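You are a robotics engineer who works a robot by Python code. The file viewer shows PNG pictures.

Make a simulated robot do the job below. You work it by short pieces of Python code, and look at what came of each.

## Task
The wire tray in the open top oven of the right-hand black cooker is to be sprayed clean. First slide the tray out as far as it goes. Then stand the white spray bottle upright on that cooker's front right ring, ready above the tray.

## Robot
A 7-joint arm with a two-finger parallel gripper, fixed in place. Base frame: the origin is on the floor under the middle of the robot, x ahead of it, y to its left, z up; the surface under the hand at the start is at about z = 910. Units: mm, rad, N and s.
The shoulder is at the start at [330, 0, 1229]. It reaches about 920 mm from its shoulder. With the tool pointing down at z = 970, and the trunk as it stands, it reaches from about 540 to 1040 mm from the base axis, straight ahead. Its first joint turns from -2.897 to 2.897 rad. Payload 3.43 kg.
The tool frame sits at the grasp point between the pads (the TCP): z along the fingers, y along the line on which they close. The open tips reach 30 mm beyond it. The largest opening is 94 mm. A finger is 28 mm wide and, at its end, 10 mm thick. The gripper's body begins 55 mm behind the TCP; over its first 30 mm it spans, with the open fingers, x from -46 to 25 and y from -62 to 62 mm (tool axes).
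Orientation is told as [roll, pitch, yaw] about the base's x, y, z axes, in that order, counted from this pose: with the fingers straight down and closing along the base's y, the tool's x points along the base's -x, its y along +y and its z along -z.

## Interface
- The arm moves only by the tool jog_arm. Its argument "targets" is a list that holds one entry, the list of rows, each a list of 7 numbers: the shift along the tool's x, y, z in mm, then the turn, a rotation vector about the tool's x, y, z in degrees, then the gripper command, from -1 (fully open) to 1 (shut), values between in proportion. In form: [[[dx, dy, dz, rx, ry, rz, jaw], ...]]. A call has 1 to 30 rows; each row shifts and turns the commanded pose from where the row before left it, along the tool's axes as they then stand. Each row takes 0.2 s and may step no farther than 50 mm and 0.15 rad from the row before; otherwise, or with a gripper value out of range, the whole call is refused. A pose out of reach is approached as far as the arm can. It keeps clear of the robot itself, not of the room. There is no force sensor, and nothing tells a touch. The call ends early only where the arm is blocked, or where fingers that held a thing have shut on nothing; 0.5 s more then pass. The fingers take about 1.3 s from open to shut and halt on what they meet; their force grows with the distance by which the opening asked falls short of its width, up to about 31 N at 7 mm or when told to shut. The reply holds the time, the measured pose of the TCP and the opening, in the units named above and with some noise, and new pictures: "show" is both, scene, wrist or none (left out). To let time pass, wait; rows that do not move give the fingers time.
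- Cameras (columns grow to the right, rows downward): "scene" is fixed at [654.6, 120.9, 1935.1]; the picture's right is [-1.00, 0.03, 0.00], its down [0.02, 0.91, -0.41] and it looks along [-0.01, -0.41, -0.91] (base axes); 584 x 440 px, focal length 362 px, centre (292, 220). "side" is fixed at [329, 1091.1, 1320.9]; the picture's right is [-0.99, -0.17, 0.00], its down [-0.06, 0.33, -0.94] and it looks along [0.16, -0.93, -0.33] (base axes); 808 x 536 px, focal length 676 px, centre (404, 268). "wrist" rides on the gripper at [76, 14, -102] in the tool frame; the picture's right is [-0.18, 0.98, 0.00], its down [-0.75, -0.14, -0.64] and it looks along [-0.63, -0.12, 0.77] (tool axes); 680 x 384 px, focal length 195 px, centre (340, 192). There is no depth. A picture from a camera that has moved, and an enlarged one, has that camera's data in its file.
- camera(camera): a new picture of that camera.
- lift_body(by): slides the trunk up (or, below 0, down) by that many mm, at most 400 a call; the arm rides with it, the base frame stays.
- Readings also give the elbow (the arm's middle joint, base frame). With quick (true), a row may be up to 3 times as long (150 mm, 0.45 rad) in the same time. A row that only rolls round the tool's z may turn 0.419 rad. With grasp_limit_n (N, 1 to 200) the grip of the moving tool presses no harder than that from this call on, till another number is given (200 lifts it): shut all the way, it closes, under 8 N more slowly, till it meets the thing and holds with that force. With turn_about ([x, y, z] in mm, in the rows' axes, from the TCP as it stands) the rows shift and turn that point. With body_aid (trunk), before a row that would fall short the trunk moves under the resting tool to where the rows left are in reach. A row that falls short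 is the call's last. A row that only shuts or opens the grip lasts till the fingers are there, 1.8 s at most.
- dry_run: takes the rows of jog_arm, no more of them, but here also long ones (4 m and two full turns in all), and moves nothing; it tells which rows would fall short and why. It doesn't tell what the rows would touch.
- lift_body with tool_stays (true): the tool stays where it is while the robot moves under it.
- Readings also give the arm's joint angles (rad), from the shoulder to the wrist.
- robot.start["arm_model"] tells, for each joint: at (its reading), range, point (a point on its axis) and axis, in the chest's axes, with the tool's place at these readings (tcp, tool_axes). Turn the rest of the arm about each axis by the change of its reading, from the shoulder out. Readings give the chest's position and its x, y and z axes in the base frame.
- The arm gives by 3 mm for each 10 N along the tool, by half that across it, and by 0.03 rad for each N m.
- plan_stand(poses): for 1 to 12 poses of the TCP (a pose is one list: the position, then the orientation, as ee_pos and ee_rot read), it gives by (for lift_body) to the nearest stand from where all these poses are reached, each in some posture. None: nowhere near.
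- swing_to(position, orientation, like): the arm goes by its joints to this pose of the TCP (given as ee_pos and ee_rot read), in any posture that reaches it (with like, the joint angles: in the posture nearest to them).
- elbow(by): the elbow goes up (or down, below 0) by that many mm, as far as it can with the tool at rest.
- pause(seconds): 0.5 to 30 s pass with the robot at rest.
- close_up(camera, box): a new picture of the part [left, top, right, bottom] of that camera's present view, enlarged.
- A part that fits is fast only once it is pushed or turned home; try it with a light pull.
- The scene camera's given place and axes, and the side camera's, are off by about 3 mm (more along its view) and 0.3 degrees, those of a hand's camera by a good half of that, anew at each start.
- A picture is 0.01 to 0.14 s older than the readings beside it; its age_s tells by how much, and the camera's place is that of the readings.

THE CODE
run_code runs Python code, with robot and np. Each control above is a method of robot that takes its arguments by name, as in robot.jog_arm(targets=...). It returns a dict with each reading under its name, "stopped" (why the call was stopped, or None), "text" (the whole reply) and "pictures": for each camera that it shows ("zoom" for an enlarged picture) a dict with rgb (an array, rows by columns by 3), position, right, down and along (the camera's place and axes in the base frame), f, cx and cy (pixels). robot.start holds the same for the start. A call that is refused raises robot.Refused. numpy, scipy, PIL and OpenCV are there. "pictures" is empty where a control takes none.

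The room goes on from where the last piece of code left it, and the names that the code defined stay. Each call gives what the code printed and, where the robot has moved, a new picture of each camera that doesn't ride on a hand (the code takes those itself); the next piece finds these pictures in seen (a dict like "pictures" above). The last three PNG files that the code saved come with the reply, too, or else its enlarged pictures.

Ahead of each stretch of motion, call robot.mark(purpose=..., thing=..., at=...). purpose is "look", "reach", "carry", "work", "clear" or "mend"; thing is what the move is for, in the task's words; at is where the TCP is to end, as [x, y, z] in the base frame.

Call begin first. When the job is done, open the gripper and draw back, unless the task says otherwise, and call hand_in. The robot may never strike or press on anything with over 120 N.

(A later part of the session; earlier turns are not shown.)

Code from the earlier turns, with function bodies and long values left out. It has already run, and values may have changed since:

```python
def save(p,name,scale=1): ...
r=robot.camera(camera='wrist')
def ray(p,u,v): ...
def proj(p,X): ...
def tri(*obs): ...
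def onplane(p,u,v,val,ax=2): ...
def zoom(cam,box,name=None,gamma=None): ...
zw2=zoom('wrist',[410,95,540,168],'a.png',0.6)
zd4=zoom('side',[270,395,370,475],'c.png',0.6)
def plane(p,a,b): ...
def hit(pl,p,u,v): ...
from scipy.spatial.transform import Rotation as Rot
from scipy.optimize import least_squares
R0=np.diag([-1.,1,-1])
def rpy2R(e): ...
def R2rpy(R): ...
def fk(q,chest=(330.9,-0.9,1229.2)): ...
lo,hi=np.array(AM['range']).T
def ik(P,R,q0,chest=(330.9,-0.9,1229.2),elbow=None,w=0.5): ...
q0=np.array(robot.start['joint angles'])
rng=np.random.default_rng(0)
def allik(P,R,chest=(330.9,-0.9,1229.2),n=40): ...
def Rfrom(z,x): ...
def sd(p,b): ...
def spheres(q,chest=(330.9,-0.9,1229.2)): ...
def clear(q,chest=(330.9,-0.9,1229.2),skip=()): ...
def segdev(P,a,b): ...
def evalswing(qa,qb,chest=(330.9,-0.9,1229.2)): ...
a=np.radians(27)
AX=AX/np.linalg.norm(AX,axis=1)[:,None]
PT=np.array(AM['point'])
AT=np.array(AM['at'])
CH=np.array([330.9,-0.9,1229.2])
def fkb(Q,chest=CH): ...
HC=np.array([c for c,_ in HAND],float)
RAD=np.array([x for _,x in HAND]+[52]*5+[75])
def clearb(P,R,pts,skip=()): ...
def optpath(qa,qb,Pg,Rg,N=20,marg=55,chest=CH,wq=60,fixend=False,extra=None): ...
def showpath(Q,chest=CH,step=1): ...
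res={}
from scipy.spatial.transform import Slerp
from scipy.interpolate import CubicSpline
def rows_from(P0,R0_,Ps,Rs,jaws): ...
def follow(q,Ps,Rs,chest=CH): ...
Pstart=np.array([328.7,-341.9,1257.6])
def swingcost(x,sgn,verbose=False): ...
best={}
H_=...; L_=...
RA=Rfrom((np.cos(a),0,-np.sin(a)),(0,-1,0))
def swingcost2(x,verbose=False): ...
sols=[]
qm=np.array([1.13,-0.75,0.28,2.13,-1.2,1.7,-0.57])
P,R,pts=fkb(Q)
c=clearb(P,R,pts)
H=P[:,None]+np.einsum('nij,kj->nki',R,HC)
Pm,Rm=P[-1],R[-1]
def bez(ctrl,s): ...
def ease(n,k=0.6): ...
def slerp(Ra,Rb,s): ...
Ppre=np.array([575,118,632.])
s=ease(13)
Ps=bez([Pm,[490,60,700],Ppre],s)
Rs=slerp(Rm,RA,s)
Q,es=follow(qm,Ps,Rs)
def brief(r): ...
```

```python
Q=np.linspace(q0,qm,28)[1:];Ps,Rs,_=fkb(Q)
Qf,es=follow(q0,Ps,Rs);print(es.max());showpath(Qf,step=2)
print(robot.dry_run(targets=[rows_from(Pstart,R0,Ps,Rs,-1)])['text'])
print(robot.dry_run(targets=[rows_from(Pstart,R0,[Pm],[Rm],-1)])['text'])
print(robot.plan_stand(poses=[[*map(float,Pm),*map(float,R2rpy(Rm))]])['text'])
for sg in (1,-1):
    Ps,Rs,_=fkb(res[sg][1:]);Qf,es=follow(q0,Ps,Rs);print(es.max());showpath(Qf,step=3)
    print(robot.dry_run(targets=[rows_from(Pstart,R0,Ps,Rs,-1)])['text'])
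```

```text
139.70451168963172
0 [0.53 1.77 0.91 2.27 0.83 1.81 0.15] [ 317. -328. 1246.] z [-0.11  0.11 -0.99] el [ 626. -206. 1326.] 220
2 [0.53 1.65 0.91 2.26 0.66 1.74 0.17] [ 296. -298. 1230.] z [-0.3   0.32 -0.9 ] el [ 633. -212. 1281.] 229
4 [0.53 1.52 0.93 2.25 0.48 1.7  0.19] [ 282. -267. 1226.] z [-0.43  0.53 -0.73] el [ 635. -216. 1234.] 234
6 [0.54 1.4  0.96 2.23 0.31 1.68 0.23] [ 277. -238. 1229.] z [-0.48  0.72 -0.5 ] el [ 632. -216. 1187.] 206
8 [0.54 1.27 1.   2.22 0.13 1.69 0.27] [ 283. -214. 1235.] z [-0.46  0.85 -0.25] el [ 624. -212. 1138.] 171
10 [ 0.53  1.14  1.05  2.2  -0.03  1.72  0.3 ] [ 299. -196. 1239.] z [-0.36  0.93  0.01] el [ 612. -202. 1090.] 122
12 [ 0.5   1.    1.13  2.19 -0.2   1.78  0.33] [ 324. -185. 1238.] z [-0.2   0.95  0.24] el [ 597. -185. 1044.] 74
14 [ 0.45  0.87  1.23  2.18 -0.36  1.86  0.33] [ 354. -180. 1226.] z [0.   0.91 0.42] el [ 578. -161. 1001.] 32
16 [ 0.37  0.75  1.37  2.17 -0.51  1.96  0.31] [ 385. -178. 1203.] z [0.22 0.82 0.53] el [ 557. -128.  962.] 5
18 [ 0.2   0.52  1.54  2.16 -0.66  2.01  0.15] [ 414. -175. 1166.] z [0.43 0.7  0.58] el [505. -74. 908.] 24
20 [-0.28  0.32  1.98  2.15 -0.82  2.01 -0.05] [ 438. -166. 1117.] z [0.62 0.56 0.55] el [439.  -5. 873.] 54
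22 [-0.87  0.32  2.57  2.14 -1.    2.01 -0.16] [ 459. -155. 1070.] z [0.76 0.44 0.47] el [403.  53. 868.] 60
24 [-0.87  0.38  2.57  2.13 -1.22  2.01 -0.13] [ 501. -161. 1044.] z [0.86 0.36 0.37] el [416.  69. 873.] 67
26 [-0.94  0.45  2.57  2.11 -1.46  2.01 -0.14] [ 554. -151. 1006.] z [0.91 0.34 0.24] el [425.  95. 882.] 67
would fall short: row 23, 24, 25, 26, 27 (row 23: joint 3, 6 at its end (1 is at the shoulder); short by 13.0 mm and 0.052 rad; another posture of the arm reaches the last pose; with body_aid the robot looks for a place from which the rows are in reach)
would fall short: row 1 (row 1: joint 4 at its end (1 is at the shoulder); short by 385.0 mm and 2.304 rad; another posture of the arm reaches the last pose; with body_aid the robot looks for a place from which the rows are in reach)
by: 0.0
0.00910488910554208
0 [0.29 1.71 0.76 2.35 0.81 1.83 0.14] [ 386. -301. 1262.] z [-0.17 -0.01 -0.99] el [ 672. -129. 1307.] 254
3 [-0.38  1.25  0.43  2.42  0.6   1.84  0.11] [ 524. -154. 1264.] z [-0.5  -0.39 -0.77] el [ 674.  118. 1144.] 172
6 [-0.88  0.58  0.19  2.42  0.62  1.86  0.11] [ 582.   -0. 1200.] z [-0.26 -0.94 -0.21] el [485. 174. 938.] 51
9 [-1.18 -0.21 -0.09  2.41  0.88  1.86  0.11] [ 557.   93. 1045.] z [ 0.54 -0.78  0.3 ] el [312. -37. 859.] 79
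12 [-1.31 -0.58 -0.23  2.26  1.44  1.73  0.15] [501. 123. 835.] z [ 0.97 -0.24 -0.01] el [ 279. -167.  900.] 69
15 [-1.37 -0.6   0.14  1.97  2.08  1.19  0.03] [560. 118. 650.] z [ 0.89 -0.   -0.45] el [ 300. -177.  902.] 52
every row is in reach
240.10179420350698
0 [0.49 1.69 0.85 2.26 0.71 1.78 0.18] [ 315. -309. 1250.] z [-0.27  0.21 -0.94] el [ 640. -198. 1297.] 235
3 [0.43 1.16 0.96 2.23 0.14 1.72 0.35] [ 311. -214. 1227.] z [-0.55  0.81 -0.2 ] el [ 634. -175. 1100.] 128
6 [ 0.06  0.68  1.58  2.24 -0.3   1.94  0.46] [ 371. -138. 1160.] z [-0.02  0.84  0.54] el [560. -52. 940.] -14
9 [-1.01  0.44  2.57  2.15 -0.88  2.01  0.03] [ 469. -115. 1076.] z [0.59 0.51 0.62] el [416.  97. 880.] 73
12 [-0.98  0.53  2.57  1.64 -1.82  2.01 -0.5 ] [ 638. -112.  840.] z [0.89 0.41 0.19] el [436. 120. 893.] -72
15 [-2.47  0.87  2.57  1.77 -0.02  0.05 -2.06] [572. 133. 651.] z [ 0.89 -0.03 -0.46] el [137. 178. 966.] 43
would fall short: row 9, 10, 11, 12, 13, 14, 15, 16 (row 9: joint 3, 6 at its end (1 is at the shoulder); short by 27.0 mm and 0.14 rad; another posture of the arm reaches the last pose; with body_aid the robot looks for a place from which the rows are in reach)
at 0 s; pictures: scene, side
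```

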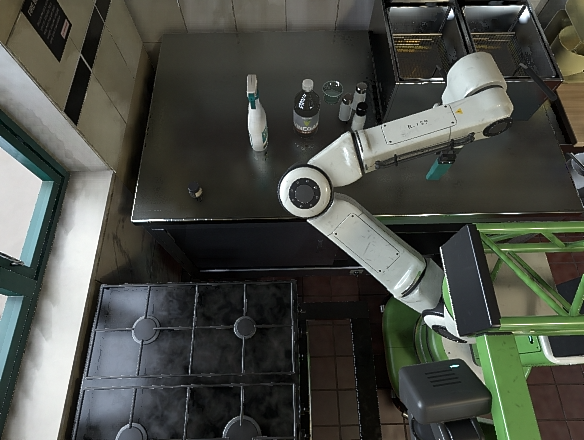

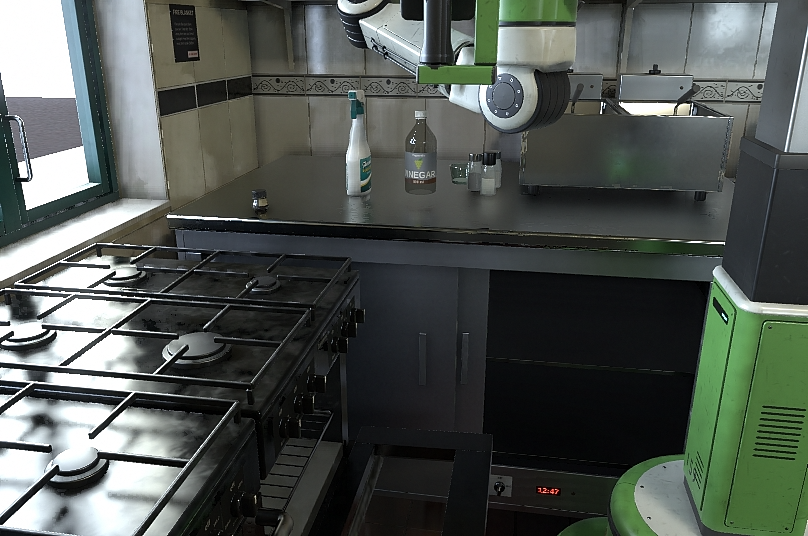

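```python
def jacb(Q):
    n=len(Q);R=np.tile(np.eye(3),(n,1,1));t=np.zeros((n,3));pts=[];ax=[]
    for i in range(7):
        pts.append(R@PT[i]+t);ax.append(R@AX[i])
        Ri=Rot.from_rotvec(np.outer(Q[:,i]-AT[i],AX[i])).as_matrix()
        t=np.einsum('nij,nj->ni',R,PT[i]-Ri@PT[i])+t;R=R@Ri
    pts=np.stack(pts,1);ax=np.stack(ax,1)
    return np.concatenate([np.cross(ax,-pts)/400,ax],2).transpose(0,2,1)
def nullv(Q):
    J=jacb(Q);n=np.stack([(-1)**i*np.linalg.det(np.delete(J,i,2)) for i in range(7)],1)
    return n/np.linalg.norm(n,axis=1)[:,None]
def opt2(Qinit,Pg,Rg,marg=65,chest=CH,wr=140,skip=(),extra=None,nfev=80,jm=0.15):
    qa=Qinit[0];N=len(Qinit)-1
    def f(x):
        Q=np.vstack([qa,x.reshape(N,7)]);P,R,pts=fkb(Q,chest)
        dR=Rot.from_matrix(R[1:]@R[:-1].transpose(0,2,1)).as_rotvec()
        c=clearb(P,R,pts,skip);dQ=np.diff(Q,axis=0)
        H=P[:,None]+np.einsum('nij,kj->nki',R,HC)
        selfc=np.linalg.norm(H-chest,axis=2)-RAD[:len(HC)]-85
        e=[(45*dQ).ravel(),0.35*np.diff(P,axis=0).ravel(),wr*dR.ravel(),(100*np.diff(Q,2,axis=0)).ravel(),0.8*np.diff(P,2,axis=0).ravel(),
           2*np.maximum(marg-c[1:-1],0).ravel(),np.maximum(90-selfc[1:],0).ravel(),10*(P[-1]-Pg),2000*Rot.from_matrix(R[-1]@Rg.T).as_rotvec(),1500*(nullv((Q[1:]+Q[:-1])/2)*dQ).sum(1)]
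        if extra: e.append(extra(Q,P,R,pts))
        return np.concatenate(e)
    L=np.tile(lo+jm,N);Hh=np.tile(hi-jm,N)
    s=least_squares(f,np.clip(Qinit[1:].ravel(),L+1e-3,Hh-1e-3),bounds=(L,Hh),max_nfev=nfev)
    return np.vstack([qa,s.x.reshape(N,7)]),s.cost
def stats(Q,chest=CH):
    P,R,pts=fkb(Q,chest);return 'L',round(np.linalg.norm(np.diff(P,axis=0),axis=1).sum()),'rot',round(np.linalg.norm(Rot.from_matrix(R[1:]@R[:-1].transpose(0,2,1)).as_rotvec(),axis=1).sum(),2)
cands=[]
for sgn in (1,-1):
    Rg=Rfrom((np.cos(a),0,-np.sin(a)),(0,sgn,0))
    for key in (1,-1,0):
        if key==0: Qi=np.vstack([np.linspace(q0,[0.3,0.5,0.3,2.0,1.8,1.0,0.5],9),np.linspace([0.3,0.5,0.3,2.0,1.8,1.0,0.5],res[1][-1],9)[1:]])
        else: Qi=res[key].copy()
        if (key or 1)!=sgn: Qi[:,6]+=np.linspace(0,1,17)*np.pi*(1 if Qi[-1,6]<0 else -1)
        Q,c=opt2(Qi,np.array([560,118,645]),Rg);cands.append((c,sgn,Q));print(sgn,key,round(c),stats(Q),Q[-1])
cands.sort(key=lambda x:x[0]);showpath(cands[0][2])
```

```text
1 1 21345 ('L', 1122, 'rot', np.float64(4.56)) [-1.34 -0.59  0.13  1.95  2.07  1.16  0.04]
1 -1 27532 ('L', 1018, 'rot', np.float64(5.35)) [ 0.74 -0.88 -0.44  1.6  -0.85  0.29  1.89]
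1 0 21345 ('L', 1122, 'rot', np.float64(4.56)) [-1.34 -0.59  0.13  1.95  2.07  1.16  0.04]
-1 1 33179 ('L', 1298, 'rot', np.float64(5.69)) [-2.04 -0.65  0.36  1.92  2.28  1.55 -2.85]
-1 -1 22406 ('L', 940, 'rot', np.float64(4.64)) [ 1.32 -1.   -0.19  1.55 -1.63  0.86 -0.94]
-1 0 33179 ('L', 1298, 'rot', np.float64(5.69)) [-2.04 -0.65  0.36  1.92  2.28  1.55 -2.85]
0 [0.52 1.83 0.91 2.28 0.92 1.85 0.15] [ 329. -342. 1258.] z [-0.  0. -1.] el [ 621. -203. 1348.] 213
1 [0.25 1.72 0.7  2.37 0.79 1.82 0.11] [ 389. -291. 1275.] z [-0.17 -0.06 -0.98] el [ 676. -114. 1313.] 269
2 [-0.01  1.58  0.52  2.41  0.68  1.81  0.09] [ 443. -236. 1290.] z [-0.32 -0.18 -0.93] el [ 701.  -17. 1267.] 295
3 [-0.24  1.43  0.37  2.42  0.59  1.81  0.07] [ 488. -177. 1300.] z [-0.41 -0.34 -0.85] el [ 695.   74. 1212.] 240
4 [-0.45  1.26  0.25  2.42  0.53  1.82  0.04] [ 522. -115. 1300.] z [-0.44 -0.52 -0.73] el [ 663.  150. 1152.] 180
5 [-0.64  1.08  0.15  2.42  0.5   1.83  0.01] [ 545.  -55. 1289.] z [-0.38 -0.71 -0.59] el [ 610.  202. 1088.] 116
6 [-0.81  0.87  0.07  2.42  0.51  1.85 -0.01] [ 559.    1. 1266.] z [-0.26 -0.87 -0.42] el [ 546.  220. 1020.] 61
7 [-0.93  0.6   0.    2.42  0.56  1.85 -0.02] [ 566.   48. 1227.] z [-0.1  -0.98 -0.18] el [475. 193. 946.] 63
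8 [-1.02  0.33 -0.06  2.42  0.64  1.86 -0.  ] [ 568.   82. 1177.] z [ 0.11 -0.99  0.05] el [411. 134. 891.] 118
9 [-1.09  0.07 -0.13  2.42  0.74  1.86  0.03] [ 562.  105. 1119.] z [ 0.35 -0.91  0.21] el [356.  59. 862.] 143
10 [-1.16 -0.16 -0.2   2.42  0.87  1.86  0.06] [ 547.  118. 1054.] z [ 0.59 -0.75  0.28] el [314. -20. 857.] 98
11 [-1.22 -0.36 -0.26  2.39  1.02  1.86  0.11] [525. 125. 984.] z [ 0.79 -0.57  0.24] el [289. -87. 869.] 65
12 [-1.26 -0.48 -0.3   2.34  1.2   1.85  0.16] [502. 127. 911.] z [ 0.91 -0.41  0.13] el [ 277. -131.  884.] 62
13 [-1.28 -0.56 -0.28  2.25  1.41  1.77  0.2 ] [491. 127. 838.] z [ 0.96 -0.27 -0.01] el [ 272. -157.  896.] 79
14 [-1.29 -0.6  -0.21  2.16  1.62  1.62  0.21] [493. 125. 766.] z [ 0.97 -0.16 -0.17] el [ 273. -172.  903.] 76
15 [-1.31 -0.61 -0.08  2.06  1.84  1.41  0.16] [513. 122. 700.] z [ 0.94 -0.07 -0.32] el [ 280. -177.  905.] 56
16 [-1.34 -0.59  0.13  1.95  2.07  1.16  0.04] [560. 118. 645.] z [ 0.89 -0.   -0.45] el [ 295. -173.  901.] 56
at 0 s; pictures: none, as the robot has not moved
```

```python
def resample(Q,n,chest=CH,k=0.0):
    cs=CubicSpline(np.arange(len(Q)),Q);u=np.linspace(0,len(Q)-1,400);P,R,_=fkb(cs(u),chest)
    d=np.maximum(np.linalg.norm(np.diff(P,axis=0),axis=1)/50,np.linalg.norm(Rot.from_matrix(R[1:]@R[:-1].transpose(0,2,1)).as_rotvec(),axis=1)/0.15)
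    S=np.concatenate([[0],np.cumsum(d)])
    if n is None: n=int(np.ceil(S[-1]*1.04))
    Qn=cs(np.interp(ease(n,k)*S[-1],S,u));P,R,_=fkb(Qn,chest);return Qn,P,R
b=np.radians(25)
RB=Rfrom((0,-np.cos(b),-np.sin(b)),(0,0,-1))
for c,sgn,Q in cands[:2]:
    Qn,Ps,Rs=resample(Q,30);Qf,es=follow(q0,Ps,Rs);print('=====',sgn,es.max(),np.abs(Qf-Qn).max(),len(resample(Q,None)[0]))
    if sgn==-1: showpath(Qf,step=2)
    print(robot.dry_run(targets=[rows_from(Pstart,R0,Ps,Rs,-1)])['text'])
    Ps2=np.vstack([np.linspace([560,118,645],[672,118,575],6),np.linspace([672,118,575],[380,118,590],10)])
    Q2,es=follow(Q[-1],Ps2,[Rs[-1]]*len(Ps2));print(es.max());showpath(Q2,step=5)
    for up in (-1,1):
        RB=Rfrom((0,-np.cos(b),-np.sin(b)),(0,0,up))
        S=allik((745,-520,1060),RB,n=30);S.sort(key=lambda q:np.linalg.norm(q-Q2[-1]))
        Q3,c3=opt2(np.linspace(Q2[-1],S[0],13),np.array([745,-520,1060]),RB,marg=50);print('camera up' if up>0 else 'camera down',round(c3),stats(Q3));showpath(Q3,step=2)
```

```text
===== 1 0.007884253515984046 0.030805096438974777 32
every row is in reach
0.003877712575379841
0 [-1.34 -0.59  0.13  1.95  2.07  1.16  0.04] [560. 118. 645.] z [ 0.89 -0.   -0.45] el [ 295. -173.  901.] 55
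5 [-1.38 -0.37  0.45  1.56  2.07  0.82  0.05] [672. 118. 575.] z [ 0.89 -0.   -0.45] el [ 327. -106.  872.] 9
10 [-1.35 -0.51  0.07  1.7   1.97  1.15  0.23] [542. 118. 582.] z [ 0.89 -0.   -0.45] el [ 301. -146.  887.] 15
15 [-1.3  -0.52 -0.39  1.68  1.86  1.53  0.4 ] [380. 118. 590.] z [ 0.89 -0.   -0.45] el [ 276. -145.  890.] 24
camera down 20336 ('L', 1196, 'rot', np.float64(2.26))
0 [-1.3  -0.52 -0.39  1.68  1.86  1.53  0.4 ] [380. 118. 590.] z [ 0.89 -0.   -0.45] el [ 276. -145.  890.] 24
2 [-1.28 -0.5  -0.41  2.1   1.59  1.82 -0.18] [428. 161. 764.] z [ 0.96 -0.17 -0.22] el [ 275. -137.  887.] 137
4 [-1.2  -0.35 -0.36  2.37  1.37  1.86 -0.83] [504. 182. 911.] z [ 0.93 -0.36 -0.07] el [285. -82. 869.] 69
6 [-1.   -0.1  -0.18  2.42  1.35  1.86 -1.36] [608. 143. 994.] z [ 0.73 -0.68 -0.06] el [325.   2. 857.] 46
8 [-0.68  0.05  0.13  2.42  1.62  1.81 -1.77] [ 704.   -1. 1009.] z [ 0.41 -0.89 -0.22] el [378.  31. 861.] 55
10 [-0.25  0.17  0.49  2.42  2.1   1.57 -2.28] [ 726. -229. 1029.] z [ 0.21 -0.92 -0.34] el [429.   6. 870.] 42
12 [ 0.31  0.69  0.63  1.8   2.25  1.22 -2.85] [ 745. -519. 1060.] z [-0.   -0.91 -0.42] el [ 572. -101.  963.] -1
camera up 23892 ('L', 1116, 'rot', np.float64(3.12))
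0 [-1.3  -0.52 -0.39  1.68  1.86  1.53  0.4 ] [380. 118. 590.] z [ 0.89 -0.   -0.45] el [ 276. -145.  890.] 24
2 [-1.37 -0.66 -0.36  1.99  1.44  1.77  0.3 ] [427.  89. 740.] z [ 1.   -0.07 -0.05] el [ 278. -193.  915.] 82
4 [-1.4  -0.73 -0.24  2.24  1.09  1.83  0.27] [482.  61. 881.] z [ 0.92 -0.22  0.32] el [ 285. -218.  930.] 59
6 [-1.36 -0.61  0.06  2.4   0.94  1.78  0.34] [ 555.   35. 1001.] z [ 0.67 -0.51  0.54] el [ 295. -180.  905.] 48
8 [-1.18 -0.14  0.55  2.42  1.08  1.59  0.41] [ 652.  -41. 1090.] z [ 0.24 -0.88  0.4 ] el [341. -27. 858.] 43
10 [-0.68  0.47  0.89  2.34  1.53  1.26  0.29] [ 715. -233. 1123.] z [-0.04 -1.   -0.06] el [496.  96. 910.] 34
12 [0.04 0.87 1.07 1.81 2.14 0.98 0.1 ] [ 745. -520. 1060.] z [-0.   -0.91 -0.42] el [ 624.  -47. 1004.] 32
===== 1 0.00788507997619668 0.030807201793956462 32
every row is in reach
0.003877698039928013
0 [-1.34 -0.59  0.13  1.95  2.07  1.16  0.04] [560. 118. 645.] z [ 0.89 -0.   -0.45] el [ 295. -173.  901.] 55
5 [-1.38 -0.37  0.45  1.56  2.07  0.82  0.05] [672. 118. 575.] z [ 0.89 -0.   -0.45] el [ 327. -106.  872.] 9
10 [-1.35 -0.51  0.07  1.7   1.97  1.15  0.23] [542. 118. 582.] z [ 0.89 -0.   -0.45] el [ 301. -146.  887.] 15
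15 [-1.3  -0.52 -0.39  1.68  1.86  1.53  0.4 ] [380. 118. 590.] z [ 0.89 -0.   -0.45] el [ 276. -145.  890.] 24
camera down 25636 ('L', 941, 'rot', np.float64(3.62))
0 [-1.3  -0.52 -0.39  1.68  1.86  1.53  0.4 ] [380. 118. 590.] z [ 0.89 -0.   -0.45] el [ 276. -145.  890.] 24
2 [-1.28 -0.65 -0.24  1.95  1.56  1.78 -0.09] [463.  47. 715.] z [ 0.95 -0.29 -0.08] el [ 266. -186.  912.] 89
4 [-1.19 -0.81 -0.09  2.2   1.37  1.86 -0.69] [506. -43. 826.] z [ 0.83 -0.53  0.18] el [ 238. -225.  946.] 55
6 [-1.04 -0.97  0.13  2.39  1.35  1.86 -1.27] [ 515. -157.  915.] z [ 0.6  -0.72  0.35] el [ 191. -249.  989.] 46
8 [-0.95 -0.89  0.64  2.42  1.55  1.81 -1.85] [ 549. -278.  994.] z [ 0.22 -0.87  0.45] el [ 194. -233.  972.] 38
10 [-1.51 -0.54  1.75  2.29  2.04  1.79 -2.45] [ 649. -371. 1059.] z [-0.1  -0.99  0.04] el [ 355. -198.  914.] 65
12 [-1.89 -0.83  2.42  1.72  2.71  1.69 -2.29] [ 745. -519. 1060.] z [-0.01 -0.91 -0.41] el [ 447. -270.  999.] 45
camera up 23891 ('L', 1116, 'rot', np.float64(3.12))
0 [-1.3  -0.52 -0.39  1.68  1.86  1.53  0.4 ] [380. 118. 590.] z [ 0.89 -0.   -0.45] el [ 276. -145.  890.] 24
2 [-1.37 -0.66 -0.36  1.99  1.44  1.77  0.3 ] [427.  89. 740.] z [ 1.   -0.07 -0.05] el [ 278. -193.  915.] 82
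4 [-1.4  -0.73 -0.24  2.24  1.09  1.83  0.27] [482.  61. 881.] z [ 0.92 -0.22  0.32] el [ 285. -218.  930.] 59
6 [-1.36 -0.61  0.06  2.4   0.94  1.78  0.34] [ 555.   35. 1001.] z [ 0.67 -0.51  0.54] el [ 295. -180.  905.] 48
8 [-1.18 -0.14  0.55  2.42  1.08  1.59  0.41] [ 652.  -41. 1090.] z [ 0.24 -0.88  0.4 ] el [341. -27. 858.] 43
10 [-0.68  0.47  0.89  2.34  1.53  1.26  0.29] [ 715. -233. 1123.] z [-0.04 -1.   -0.06] el [496.  96. 910.] 34
12 [0.04 0.87 1.07 1.81 2.14 0.98 0.1 ] [ 745. -520. 1060.] z [-0.   -0.91 -0.42] el [ 624.  -46. 1004.] 32
at 0 s; pictures: scene, side
```

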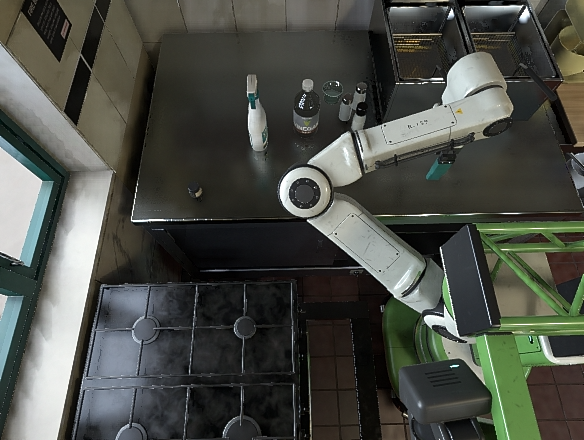

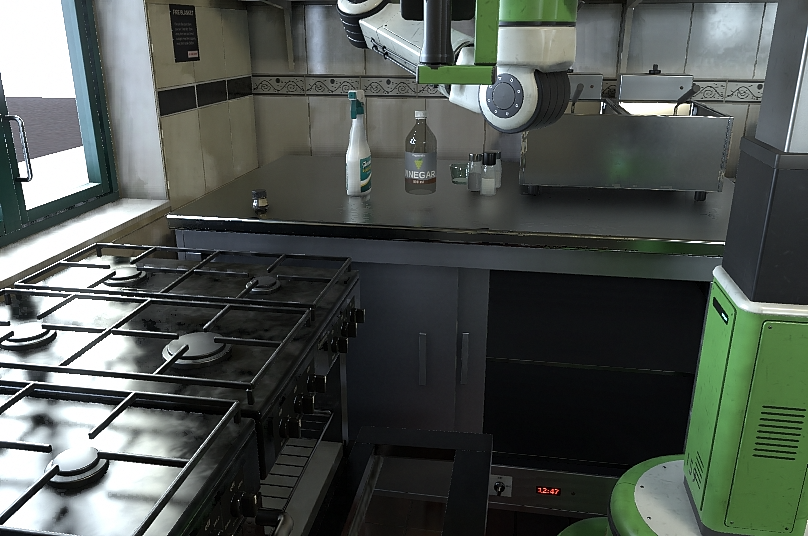

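```python
c,sgn,Q=cands[2]
Qn,Ps,Rs=resample(Q,30);Qf,es=follow(q0,Ps,Rs);print('=====',sgn,es.max(),np.abs(Qf-Qn).max(),len(resample(Q,None)[0]))
showpath(Qf,step=2)
print(robot.dry_run(targets=[rows_from(Pstart,R0,Ps,Rs,-1)])['text'])
CH2=CH+[0,0,170]
for c,sgn,Q in (cands[2],cands[0]):
    print('====',sgn)
    Ps2=np.vstack([np.linspace([560,118,645],[672,118,575],6),np.linspace([672,118,575],[380,118,590],10)])
    Q2,es=follow(Q[-1],Ps2,[fk(Q[-1])[1]]*len(Ps2));print(es.max())
    for up in (-1,1):
        RB=Rfrom((0,-np.cos(b),-np.sin(b)),(0,0,up))
        S=allik((745,-520,1060),RB,chest=CH2,n=30);S.sort(key=lambda q:np.linalg.norm(q-Q2[-1]))
        Q3,c3=opt2(np.linspace(Q2[-1],S[0],13),np.array([745,-520,1060]),RB,marg=50,chest=CH2);print('camera up' if up>0 else 'camera down',round(c3),stats(Q3));showpath(Q3,CH2,step=2)
```

```text
===== -1 0.009354120956647982 0.06960210221833496 35
0 [0.52 1.77 0.85 2.25 0.84 1.82 0.19] [ 318. -334. 1266.] z [-0.15  0.06 -0.99] el [ 627. -205. 1328.] 223
2 [0.54 1.64 0.77 2.18 0.69 1.76 0.28] [ 300. -318. 1281.] z [-0.4   0.2  -0.89] el [ 633. -212. 1284.] 243
4 [0.57 1.51 0.72 2.13 0.54 1.71 0.37] [ 288. -303. 1294.] z [-0.59  0.37 -0.72] el [ 630. -224. 1234.] 249
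6 [0.62 1.36 0.7  2.09 0.4  1.68 0.46] [ 283. -288. 1301.] z [-0.67  0.55 -0.49] el [ 617. -235. 1180.] 216
8 [0.67 1.2  0.69 2.06 0.25 1.67 0.55] [ 284. -274. 1302.] z [-0.66  0.71 -0.24] el [ 594. -242. 1123.] 164
10 [0.73 1.04 0.69 2.04 0.1  1.68 0.65] [ 293. -259. 1295.] z [-0.54  0.84  0.  ] el [ 565. -241. 1066.] 114
12 [ 0.77  0.86  0.71  2.04 -0.05  1.72  0.72] [ 310. -243. 1278.] z [-0.34  0.91  0.22] el [ 530. -227. 1009.] 73
14 [ 0.76  0.65  0.76  2.07 -0.22  1.77  0.76] [ 336. -224. 1248.] z [-0.1   0.91  0.41] el [ 491. -190.  951.] 53
16 [ 0.67  0.38  0.84  2.11 -0.41  1.83  0.68] [ 378. -199. 1203.] z [0.17 0.84 0.52] el [ 438. -122.  894.] 62
18 [ 0.57  0.02  0.84  2.15 -0.64  1.85  0.43] [ 425. -167. 1143.] z [0.45 0.74 0.49] el [343. -42. 859.] 67
20 [ 0.63 -0.35  0.65  2.17 -0.91  1.81  0.1 ] [ 460. -125. 1058.] z [0.68 0.65 0.32] el [238.  38. 870.] 60
22 [ 0.75 -0.62  0.43  2.1  -1.14  1.7  -0.2 ] [476. -80. 958.] z [0.83 0.53 0.18] el [181. 116. 909.] 86
24 [ 0.87 -0.81  0.26  1.98 -1.33  1.54 -0.44] [483. -31. 859.] z [0.92 0.39 0.03] el [167. 179. 947.] 80
26 [ 1.02 -0.93  0.1   1.83 -1.48  1.32 -0.66] [494.  26. 764.] z [ 0.96  0.23 -0.15] el [185. 231. 976.] 74
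28 [ 1.23 -0.99 -0.08  1.65 -1.6   1.05 -0.85] [528.  88. 679.] z [ 0.93  0.07 -0.35] el [237. 273. 995.] 54
every row is in reach
==== -1
0.005470613466381241
camera down 30069 ('L', 955, 'rot', np.float64(4.63))
0 [ 1.15 -0.95  0.18  1.25 -1.39  1.17 -1.2 ] [380. 118. 760.] z [ 0.89  0.   -0.45] el [ 211.  252. 1154.] 115
2 [ 1.42 -0.98 -0.06  1.81 -1.4   1.04 -1.41] [529. -37. 922.] z [ 0.94 -0.3  -0.18] el [ 290.  283. 1161.] 47
4 [ 1.68 -0.61 -0.56  1.77 -1.48  0.81 -1.65] [ 696. -183. 1012.] z [ 0.93 -0.36  0.07] el [ 370.  181. 1077.] 49
6 [ 1.69  0.15 -1.04  1.4  -1.4   0.59 -1.69] [ 810. -310. 1021.] z [ 0.99 -0.09 -0.06] el [ 353.  -80. 1036.] 68
8 [ 1.48  0.85 -1.2   1.07 -1.7   0.82 -1.43] [ 850. -410. 1026.] z [ 0.78  0.08 -0.62] el [ 393. -285. 1166.] 76
10 [ 1.33  1.28 -1.53  1.05 -2.19  1.14 -1.21] [ 819. -474. 1041.] z [ 0.23 -0.38 -0.9 ] el [ 453. -337. 1293.] 89
12 [ 1.26  1.46 -2.    1.3  -2.71  1.44 -1.14] [ 745. -520. 1060.] z [-0.   -0.9  -0.43] el [ 474. -340. 1342.] 96
camera up 8810 ('L', 802, 'rot', np.float64(1.89))
0 [ 1.15 -0.95  0.18  1.25 -1.39  1.17 -1.2 ] [380. 118. 760.] z [ 0.89  0.   -0.45] el [ 211.  252. 1154.] 115
2 [ 1.23 -0.96  0.14  1.67 -1.57  0.89 -0.97] [431. -13. 812.] z [ 0.8  -0.21 -0.56] el [ 232.  265. 1157.] 125
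4 [ 1.37 -0.9   0.01  1.91 -1.79  0.62 -0.9 ] [ 482. -129.  874.] z [ 0.67 -0.51 -0.55] el [ 277.  260. 1139.] 72
6 [ 1.48 -0.76 -0.24  1.94 -1.77  0.26 -1.12] [ 537. -227.  938.] z [ 0.53 -0.77 -0.36] el [ 320.  228. 1105.] 65
8 [ 1.42 -0.44 -0.51  1.83 -1.39 -0.21 -1.53] [ 602. -326.  993.] z [ 0.43 -0.88 -0.2 ] el [ 330.  128. 1049.] 48
10 [ 1.35  0.03 -0.76  1.64 -1.04 -0.79 -1.77] [ 673. -430. 1024.] z [ 0.27 -0.92 -0.27] el [ 365.  -33. 1030.] 79
12 [ 1.07  0.54 -0.75  1.25 -0.72 -1.28 -1.81] [ 745. -520. 1060.] z [ 0.   -0.91 -0.42] el [ 456. -177. 1096.] 122
==== 1
0.0038777124982240538
camera down 9448 ('L', 898, 'rot', np.float64(1.68))
0 [-1.3  -0.52 -0.39  1.68  1.86  1.53  0.4 ] [380. 118. 760.] z [ 0.89 -0.   -0.45] el [ 276. -145. 1060.] 115
2 [-1.2  -0.6  -0.16  2.12  1.99  1.72 -0.19] [466.  85. 868.] z [ 0.8  -0.37 -0.48] el [ 261. -164. 1072.] 92
4 [-1.08 -0.55  0.16  2.39  2.13  1.86 -0.77] [559.  23. 960.] z [ 0.61 -0.61 -0.5 ] el [ 259. -147. 1064.] 48
6 [-0.94 -0.36  0.59  2.38  2.26  1.83 -1.31] [ 653.  -75. 1012.] z [ 0.39 -0.77 -0.5 ] el [ 288.  -95. 1041.] 71
8 [-0.8  -0.06  0.98  2.21  2.28  1.61 -1.83] [ 715. -206. 1038.] z [ 0.2  -0.83 -0.52] el [ 352.  -24. 1028.] 111
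10 [-0.43  0.3   1.12  1.97  2.22  1.18 -2.31] [ 738. -355. 1049.] z [ 0.08 -0.88 -0.47] el [ 457.   20. 1049.] 106
12 [ 0.09  0.6   1.03  1.58  2.15  0.83 -2.66] [ 745. -520. 1060.] z [ 0.   -0.91 -0.42] el [ 553.  -52. 1105.] 96
camera up 11394 ('L', 859, 'rot', np.float64(2.64))
0 [-1.3  -0.52 -0.39  1.68  1.86  1.53  0.4 ] [380. 118. 760.] z [ 0.89 -0.   -0.45] el [ 276. -145. 1060.] 115
2 [-1.19 -0.65 -0.23  2.03  1.79  1.72  0.42] [454.  56. 863.] z [ 0.88 -0.36 -0.32] el [ 251. -179. 1082.] 112
4 [-1.04 -0.67  0.    2.3   1.8   1.81  0.43] [529. -18. 956.] z [ 0.7  -0.67 -0.23] el [ 229. -175. 1086.] 49
6 [-0.87 -0.53  0.37  2.36  1.92  1.76  0.45] [ 610. -111. 1016.] z [ 0.44 -0.88 -0.2 ] el [ 240. -130. 1062.] 66
8 [-0.71 -0.23  0.78  2.22  2.05  1.54  0.47] [ 680. -230. 1044.] z [ 0.19 -0.95 -0.25] el [ 304.  -59. 1032.] 102
10 [-0.43  0.21  1.07  1.98  2.11  1.13  0.45] [ 720. -367. 1054.] z [ 0.05 -0.94 -0.33] el [ 430.    8. 1040.] 111
12 [0.06 0.62 1.08 1.59 2.14 0.8  0.46] [ 745. -520. 1060.] z [ 0.   -0.91 -0.42] el [ 560.  -47. 1109.] 122
at 0 s; pictures: scene, side
```

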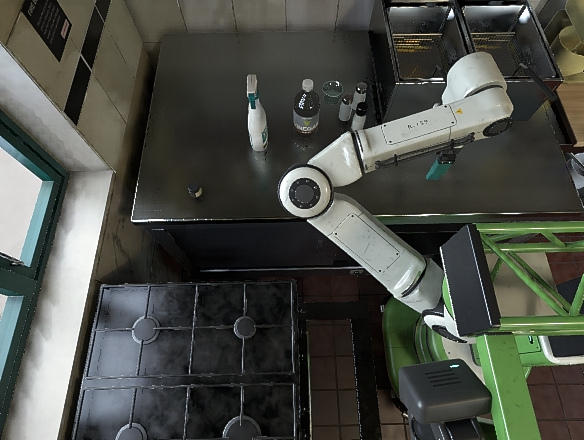

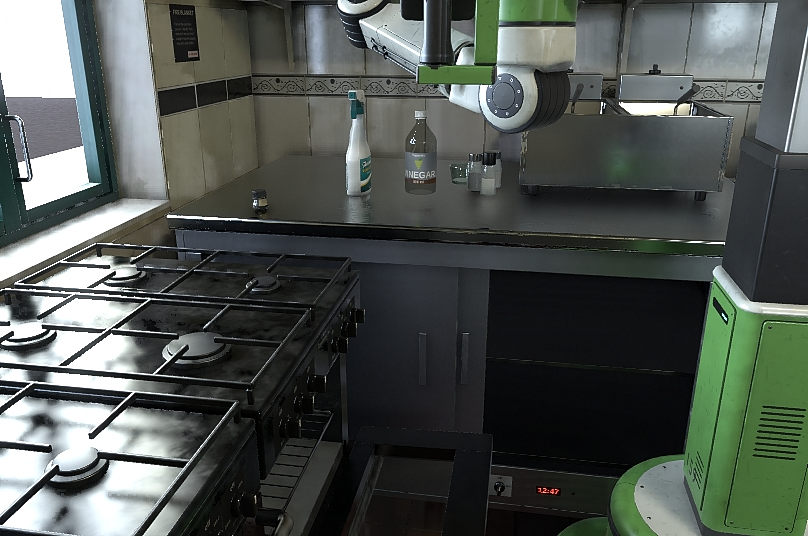

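```python
Q=cands[0][2];RA=Rfrom((np.cos(a),0,-np.sin(a)),(0,1,0))
Qn,Ps,Rs=resample(Q,33)
Ps=np.vstack([Ps,[[575,118,634]]]);Rs=np.concatenate([Rs,[RA]])
Qf,es=follow(q0,Ps,Rs)
def jw(w): return float(np.clip(1-2*w/94,-1,1))
cmdP,cmdR=Pstart.copy(),R0.copy()
def go(Ps,Rs,jaws,**kw):
    global cmdP,cmdR,last
    last=robot.jog_arm(targets=[rows_from(cmdP,cmdR,Ps,Rs,jaws)],**kw)
    cmdP,cmdR=np.array(Ps[-1],float),np.array(Rs[-1])
    brief(last);print(' err',np.array(last['ee_pos'])-cmdP,np.degrees(Rot.from_matrix(rpy2R(last['ee_rot'])@cmdR.T).as_rotvec()))
    return last
robot.mark(purpose='reach',thing='wire tray',at=[672,118,575])
k=9
r=go(Ps[:k],Rs[:k],-1)
qn=np.array(r['joint angles']);print('pred',Qf[k-1])
ch=np.array(r['chest position'])
Qf2,es=follow(qn,Ps[k:],Rs[k:],ch);cl=clearb(*fkb(Qf2,ch)).min();print(cl,es.max())
if r['stopped'] is None and np.abs(qn-Qf[k-1]).max()<0.08 and cl>45 and es.max()<1:
    r=go(Ps[k:],Rs[k:],jw(42),show='wrist');print('pred',Qf2[-1]);w1=r['pictures']['wrist'];save(w1,'w1.png',2)
```

```text
{'stopped': None, 'clock': 2.3, 'ee_pos': [534.9, -74.7, 1292.6], 'ee_rot': [-0.108, 0.867, 0.859], 'width': 93.7, 'joint angles': [-0.696, 1.196, 0.291, 2.423, 0.496, 1.742, 0.131], 'elbow': [613.3, 220.8, 1125.8], 'chest position': [330.9, -1.0, 1229.3]}
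 err [-2.42  2.68 -2.15] [-0.13 -0.05 -0.08]
pred [-0.56  1.15  0.17  2.42  0.51  1.83  0.01]
53.69621729771649 0.006434553457553487
at 2 s; pictures: scene, side
```

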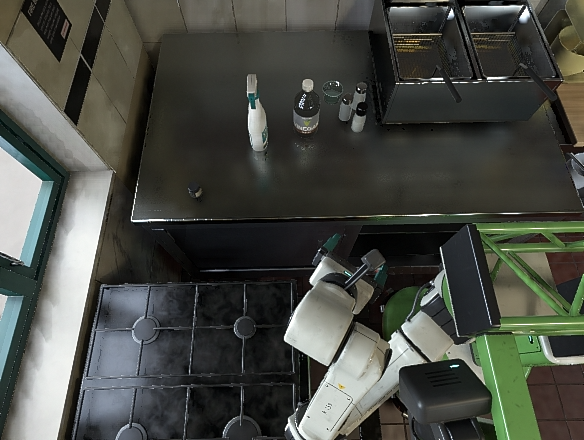

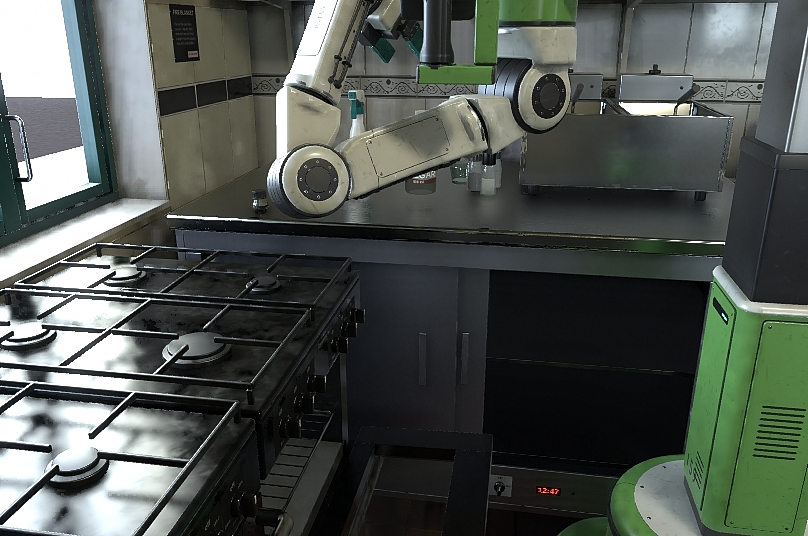

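```python
mid=(lo+hi)/2;half=(hi-lo)/2
def follow2(q,Ps,Rs,g,chest=CH,pw=3):
    out=[];es=[]
    for P,R in zip(Ps,Rs):
        u=(q-mid)/half
        q,e=ik(P,R,q-g*np.sign(u)*np.abs(u)**pw,chest,w=2.0);out.append(q);es.append(e)
    return np.array(out),np.array(es)
for pw in (1,5):
  for g in (0.02,0.05,0.1):
    Qa,_=follow2(q0,Ps[:k],Rs[:k],g,pw=pw)
    Qb,es=follow2(qn,Ps[k:],Rs[k:],g,pw=pw);print(pw,g,Qa[-1],clearb(*fkb(Qb)).min().round(),es.max().round(),Qb[-1],fk(Qb[-1])[2][3])
print(fk(qn)[0])
print(robot.dry_run(targets=[rows_from(cmdP,cmdR,Ps[k:],Rs[k:],-1)])['text'])
```

```text
1 0.02 [-0.57  1.15  0.18  2.42  0.51  1.82  0.02] 54.0 0.0 [-1.37 -0.57  0.18  1.9   2.09  1.14  0.05] [ 304.35 -167.34  896.91]
1 0.05 [-0.59  1.16  0.2   2.42  0.51  1.81  0.04] 54.0 0.0 [-1.17 -0.56  0.1   1.9   2.04  1.02 -0.01] [ 269.65 -155.21  895.62]
1 0.1 [-0.62  1.17  0.22  2.42  0.51  1.8   0.06] 54.0 0.0 [-0.9  -0.57  0.    1.91  2.    0.87 -0.09] [ 227.02 -131.63  896.06]
5 0.02 [-0.59  1.16  0.2   2.42  0.51  1.82  0.04] 54.0 0.0 [-1.5  -0.58  0.23  1.89  2.12  1.21  0.09] [ 327.46 -172.42  898.46]
5 0.05 [-0.62  1.17  0.23  2.42  0.51  1.79  0.07] 54.0 0.0 [-1.46 -0.57  0.21  1.89  2.11  1.18  0.08] [ 320.24 -171.08  897.92]
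5 0.1 [-0.67  1.19  0.28  2.41  0.5   1.76  0.11] 54.0 0.0 [-1.4  -0.57  0.19  1.9   2.09  1.15  0.06] [ 308.84 -168.51  897.17]
[ 535.23  -76.56 1292.87]
every row is in reach
at 2 s; pictures: scene, side
```

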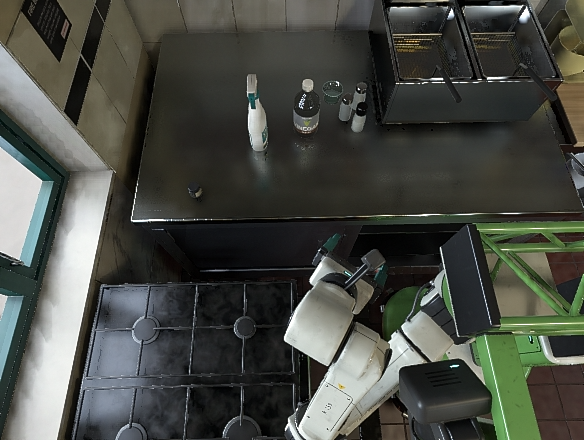

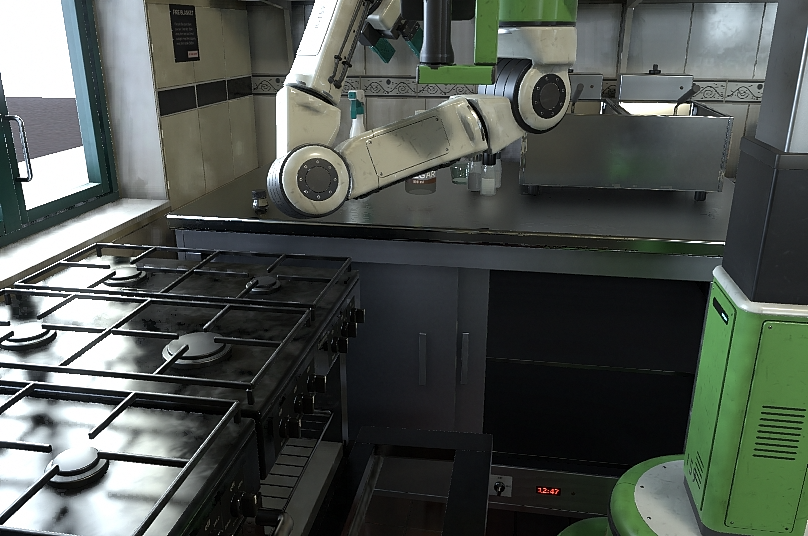

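```python
r=go(Ps[k:],Rs[k:],jw(42),show='wrist');w1=r['pictures']['wrist'];save(w1,'w1.png',2)
```

```text
{'stopped': None, 'clock': 7.8, 'ee_pos': [574.0, 120.1, 634.3], 'ee_rot': [1.099, 0.001, -1.573], 'width': 41.9, 'joint angles': [-1.189, -0.56, 0.112, 1.902, 2.051, 1.037, -0.01], 'elbow': [271.7, -158.7, 892.9], 'chest position': [330.8, -0.8, 1229.0]}
 err [-1.   2.1  0.3] [ 0.06  0.03 -0.13]
at 8 s; pictures: scene, side, w1.png
```

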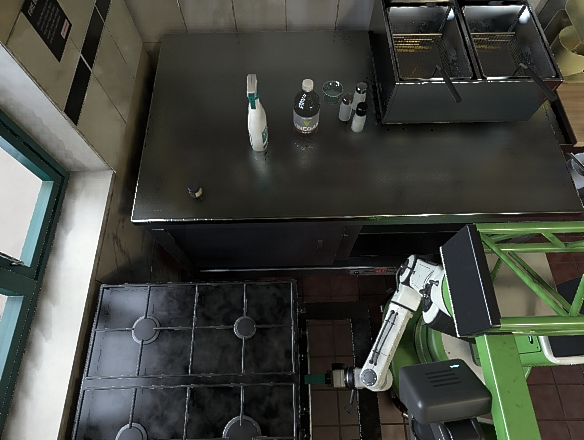

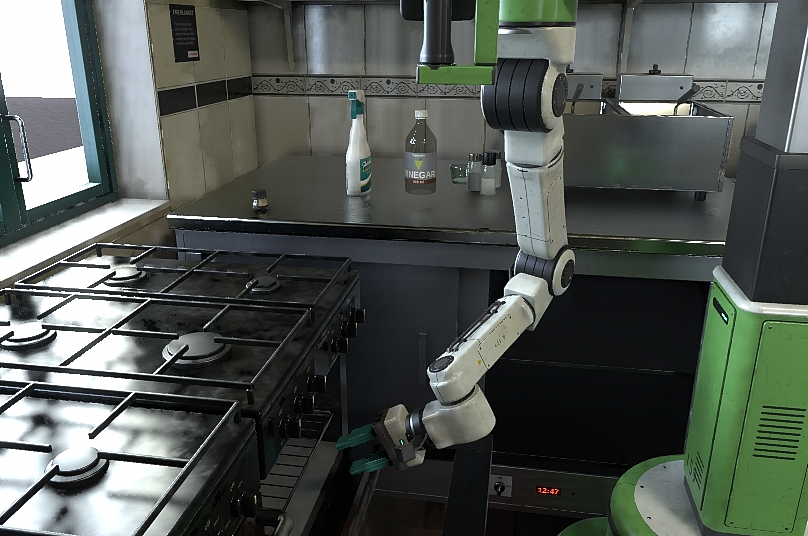

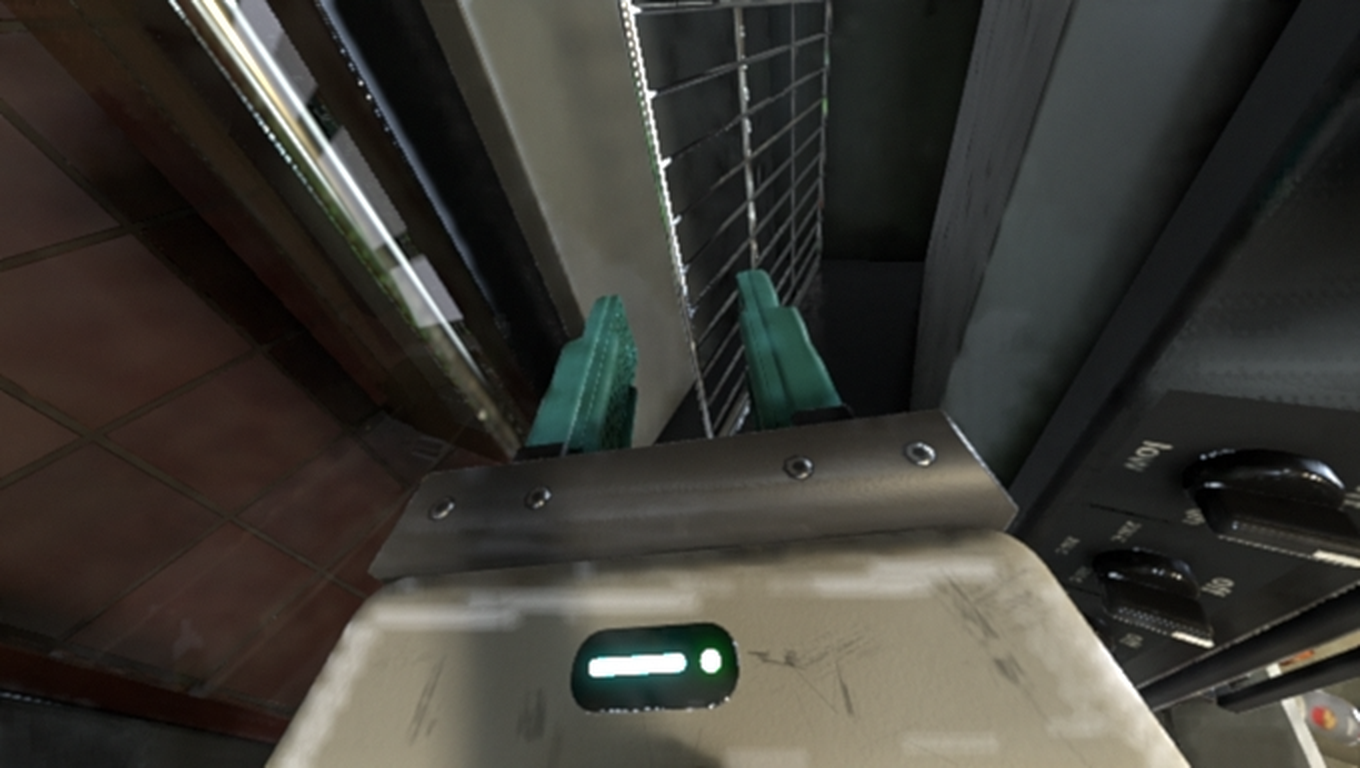

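```python
zw3=zoom('wrist',[250,0,450,113],'a.png',0.7)
zw4=zoom('wrist',[260,107,460,220],'b.png',0.7)
pl1=plane(w1,(314,2),(354.5,217))
print([hit(pl1,zd4,*q) for q in [(484,130),(456,186),(428,240),(398,298),(369,356),(338,417),(305,481)]])
print([hit(pl1,zw2,*q) for q in [(128,231),(165,225),(203,218),(242,212),(281,205),(320,199),(359,192),(400,186),(441,179),(481,172),(521,166),(556,160)]])
```

```text
a.png (384, 680, 3) 662.4 306.0 652.5
b.png (384, 680, 3) 662.4 272.0 288.8
[array([676. , -75.6, 576. ]), array([675.6, -42.9, 576.7]), array([675.7, -13. , 577.1]), array([675.8,  17.8, 577.5]), array([675.4,  47.5, 578.1]), array([675.3,  77.4, 578.6]), array([675.3, 107.2, 579.1])]
[array([681.2,   5. , 573.9]), array([681.1,  33.8, 574.4]), array([679.9,  62.7, 575.6]), array([680.3,  92.6, 575.8]), array([679.3, 121.7, 576.8]), array([679.6, 151.1, 577. ]), array([678.6, 179.5, 578.1]), array([679.4, 210.1, 578. ]), array([678.8, 239.6, 578.8]), array([678.1, 268. , 579.7]), array([678.6, 296.9, 579.8]), array([678.1, 321.3, 580.4])]
at 8 s; pictures: a.png, b.png
```

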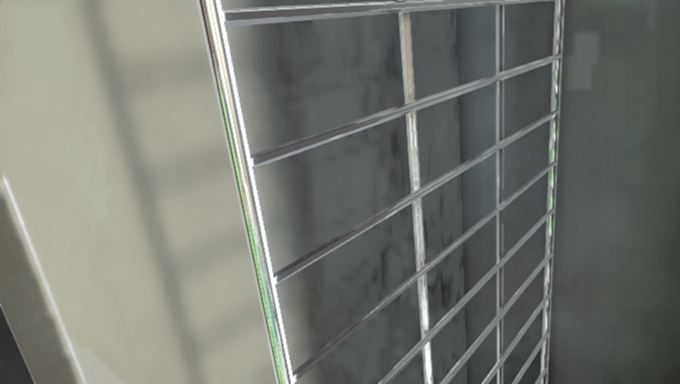

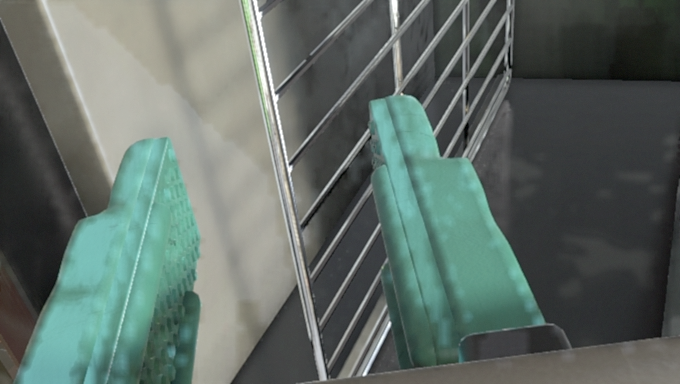

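```python
for q in [(226,17),(253,161),(276,280),(294,377),(210,2),(284,380),(408,106),(499,77),(557,58)]: print(q,onplane(zw3,*q,578))
for q in [(276,95),(290,166),(302,226),(312,280),(321,326),(322,378)]: print(q,onplane(zw4,*q,578))
pl2=plane(w1,(229,2),(290,162));print('floor edge',hit(pl2,zd4,553,322),hit(pl2,zw2,495,93),hit(pl2,zw2,70,180))
print(w1['position'])
```

```text
(226, 17) [682.5 214.5 578. ]
(253, 161) [682.1 185.7 578. ]
(276, 280) [682.  156.4 578. ]
(294, 377) [681.5 127.9 578. ]
(210, 2) [676.6 217.3 578. ]
(284, 380) [675.2 129.3 578. ]
(408, 106) [802.8 186.1 578. ]
(499, 77) [936.2 185.2 578. ]
(557, 58) [1079.1  184.5  578. ]
(276, 95) [681.6  99.4 578. ]
(290, 166) [681.8  70.4 578. ]
(302, 226) [682.   41.9 578. ]
(312, 280) [681.6  13.2 578. ]
(321, 326) [681.7 -14.9 578. ]
(322, 378) [673.4 -42.  578. ]
floor edge [ 665.6 -108.8  486.5] [637.3 293.6 532. ] [671.8 -12.7 482.8]
[489.9 196.3 694.8]
at 8 s; pictures: none, as the robot has not moved
```

```python
cmdP=np.array(last['ee_pos'])
a=np.radians(15);RG=Rfrom((np.cos(a),0,-np.sin(a)),(0,1,0))
PG=np.array([668,113.7,582.])
s=ease(7);Ps=bez([cmdP,PG-55*RG[:,2],PG],s);Rs=slerp(cmdR,RG,s/0.7)
Pp=np.linspace(PG,PG-[300,0,0],11)[1:]
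Qf,es=follow(np.array(last['joint angles']),np.vstack([Ps,Pp]),np.concatenate([Rs,[RG]*10]));showpath(Qf,step=2)
print(robot.dry_run(targets=[rows_from(cmdP,cmdR,np.vstack([Ps,Pp]),np.concatenate([Rs,[RG]*10]),0)])['text'])
robot.mark(purpose='reach',thing='wire tray',at=[float(v) for v in PG])
r=go(np.vstack([Ps,[PG]]),np.concatenate([Rs,[RG]]),[jw(42)]*7+[1],show='wrist');w2=r['pictures']['wrist'];save(w2,'w1.png',2)
zd5=zoom('side',[230,380,440,536],'a.png',0.6)
```

```text
0 [-1.19 -0.54  0.12  1.86  2.    1.02  0.03] [581. 119. 628.] z [ 0.9  -0.   -0.43] el [ 276. -150.  892.] 60
2 [-1.21 -0.47  0.15  1.7   1.85  0.99  0.19] [609. 116. 607.] z [ 0.94 -0.   -0.34] el [ 289. -129.  882.] 41
4 [-1.24 -0.38  0.22  1.52  1.69  0.95  0.34] [644. 114. 590.] z [ 0.97 -0.   -0.26] el [ 305. -102.  871.] 21
6 [-1.25 -0.33  0.29  1.45  1.66  0.88  0.36] [668. 114. 582.] z [ 0.97 -0.   -0.26] el [313. -87. 867.] 13
8 [-1.25 -0.41  0.12  1.51  1.67  1.04  0.39] [608. 114. 582.] z [ 0.97  0.   -0.26] el [ 299. -108.  874.] 13
10 [-1.24 -0.45 -0.04  1.53  1.66  1.2   0.43] [548. 114. 582.] z [ 0.97  0.   -0.26] el [ 288. -121.  879.] 13
12 [-1.23 -0.47 -0.2   1.53  1.65  1.35  0.47] [488. 114. 582.] z [ 0.97  0.   -0.26] el [ 278. -126.  882.] 13
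14 [-1.2  -0.47 -0.38  1.49  1.64  1.5   0.51] [428. 114. 582.] z [ 0.97  0.   -0.26] el [ 269. -123.  882.] 13
16 [-1.15 -0.44 -0.57  1.42  1.65  1.65  0.56] [368. 114. 582.] z [ 0.97  0.   -0.26] el [ 260. -111.  880.] 15
every row is in reach
{'stopped': None, 'clock': 10.7, 'ee_pos': [666.1, 113.6, 574.6], 'ee_rot': [1.297, 0.0, -1.568], 'width': 9.3, 'joint angles': [-1.223, -0.332, 0.281, 1.44, 1.655, 0.866, 0.361], 'elbow': [308.0, -82.4, 865.6], 'chest position': [331.0, -0.1, 1228.4]}
 err [-1.9 -0.1 -7.4] [-0.    0.69  0.16]
a.png (536, 808, 3) 2324.5 641.1 -384.8
at 11 s; pictures: scene, side, w1.png, a.png
```

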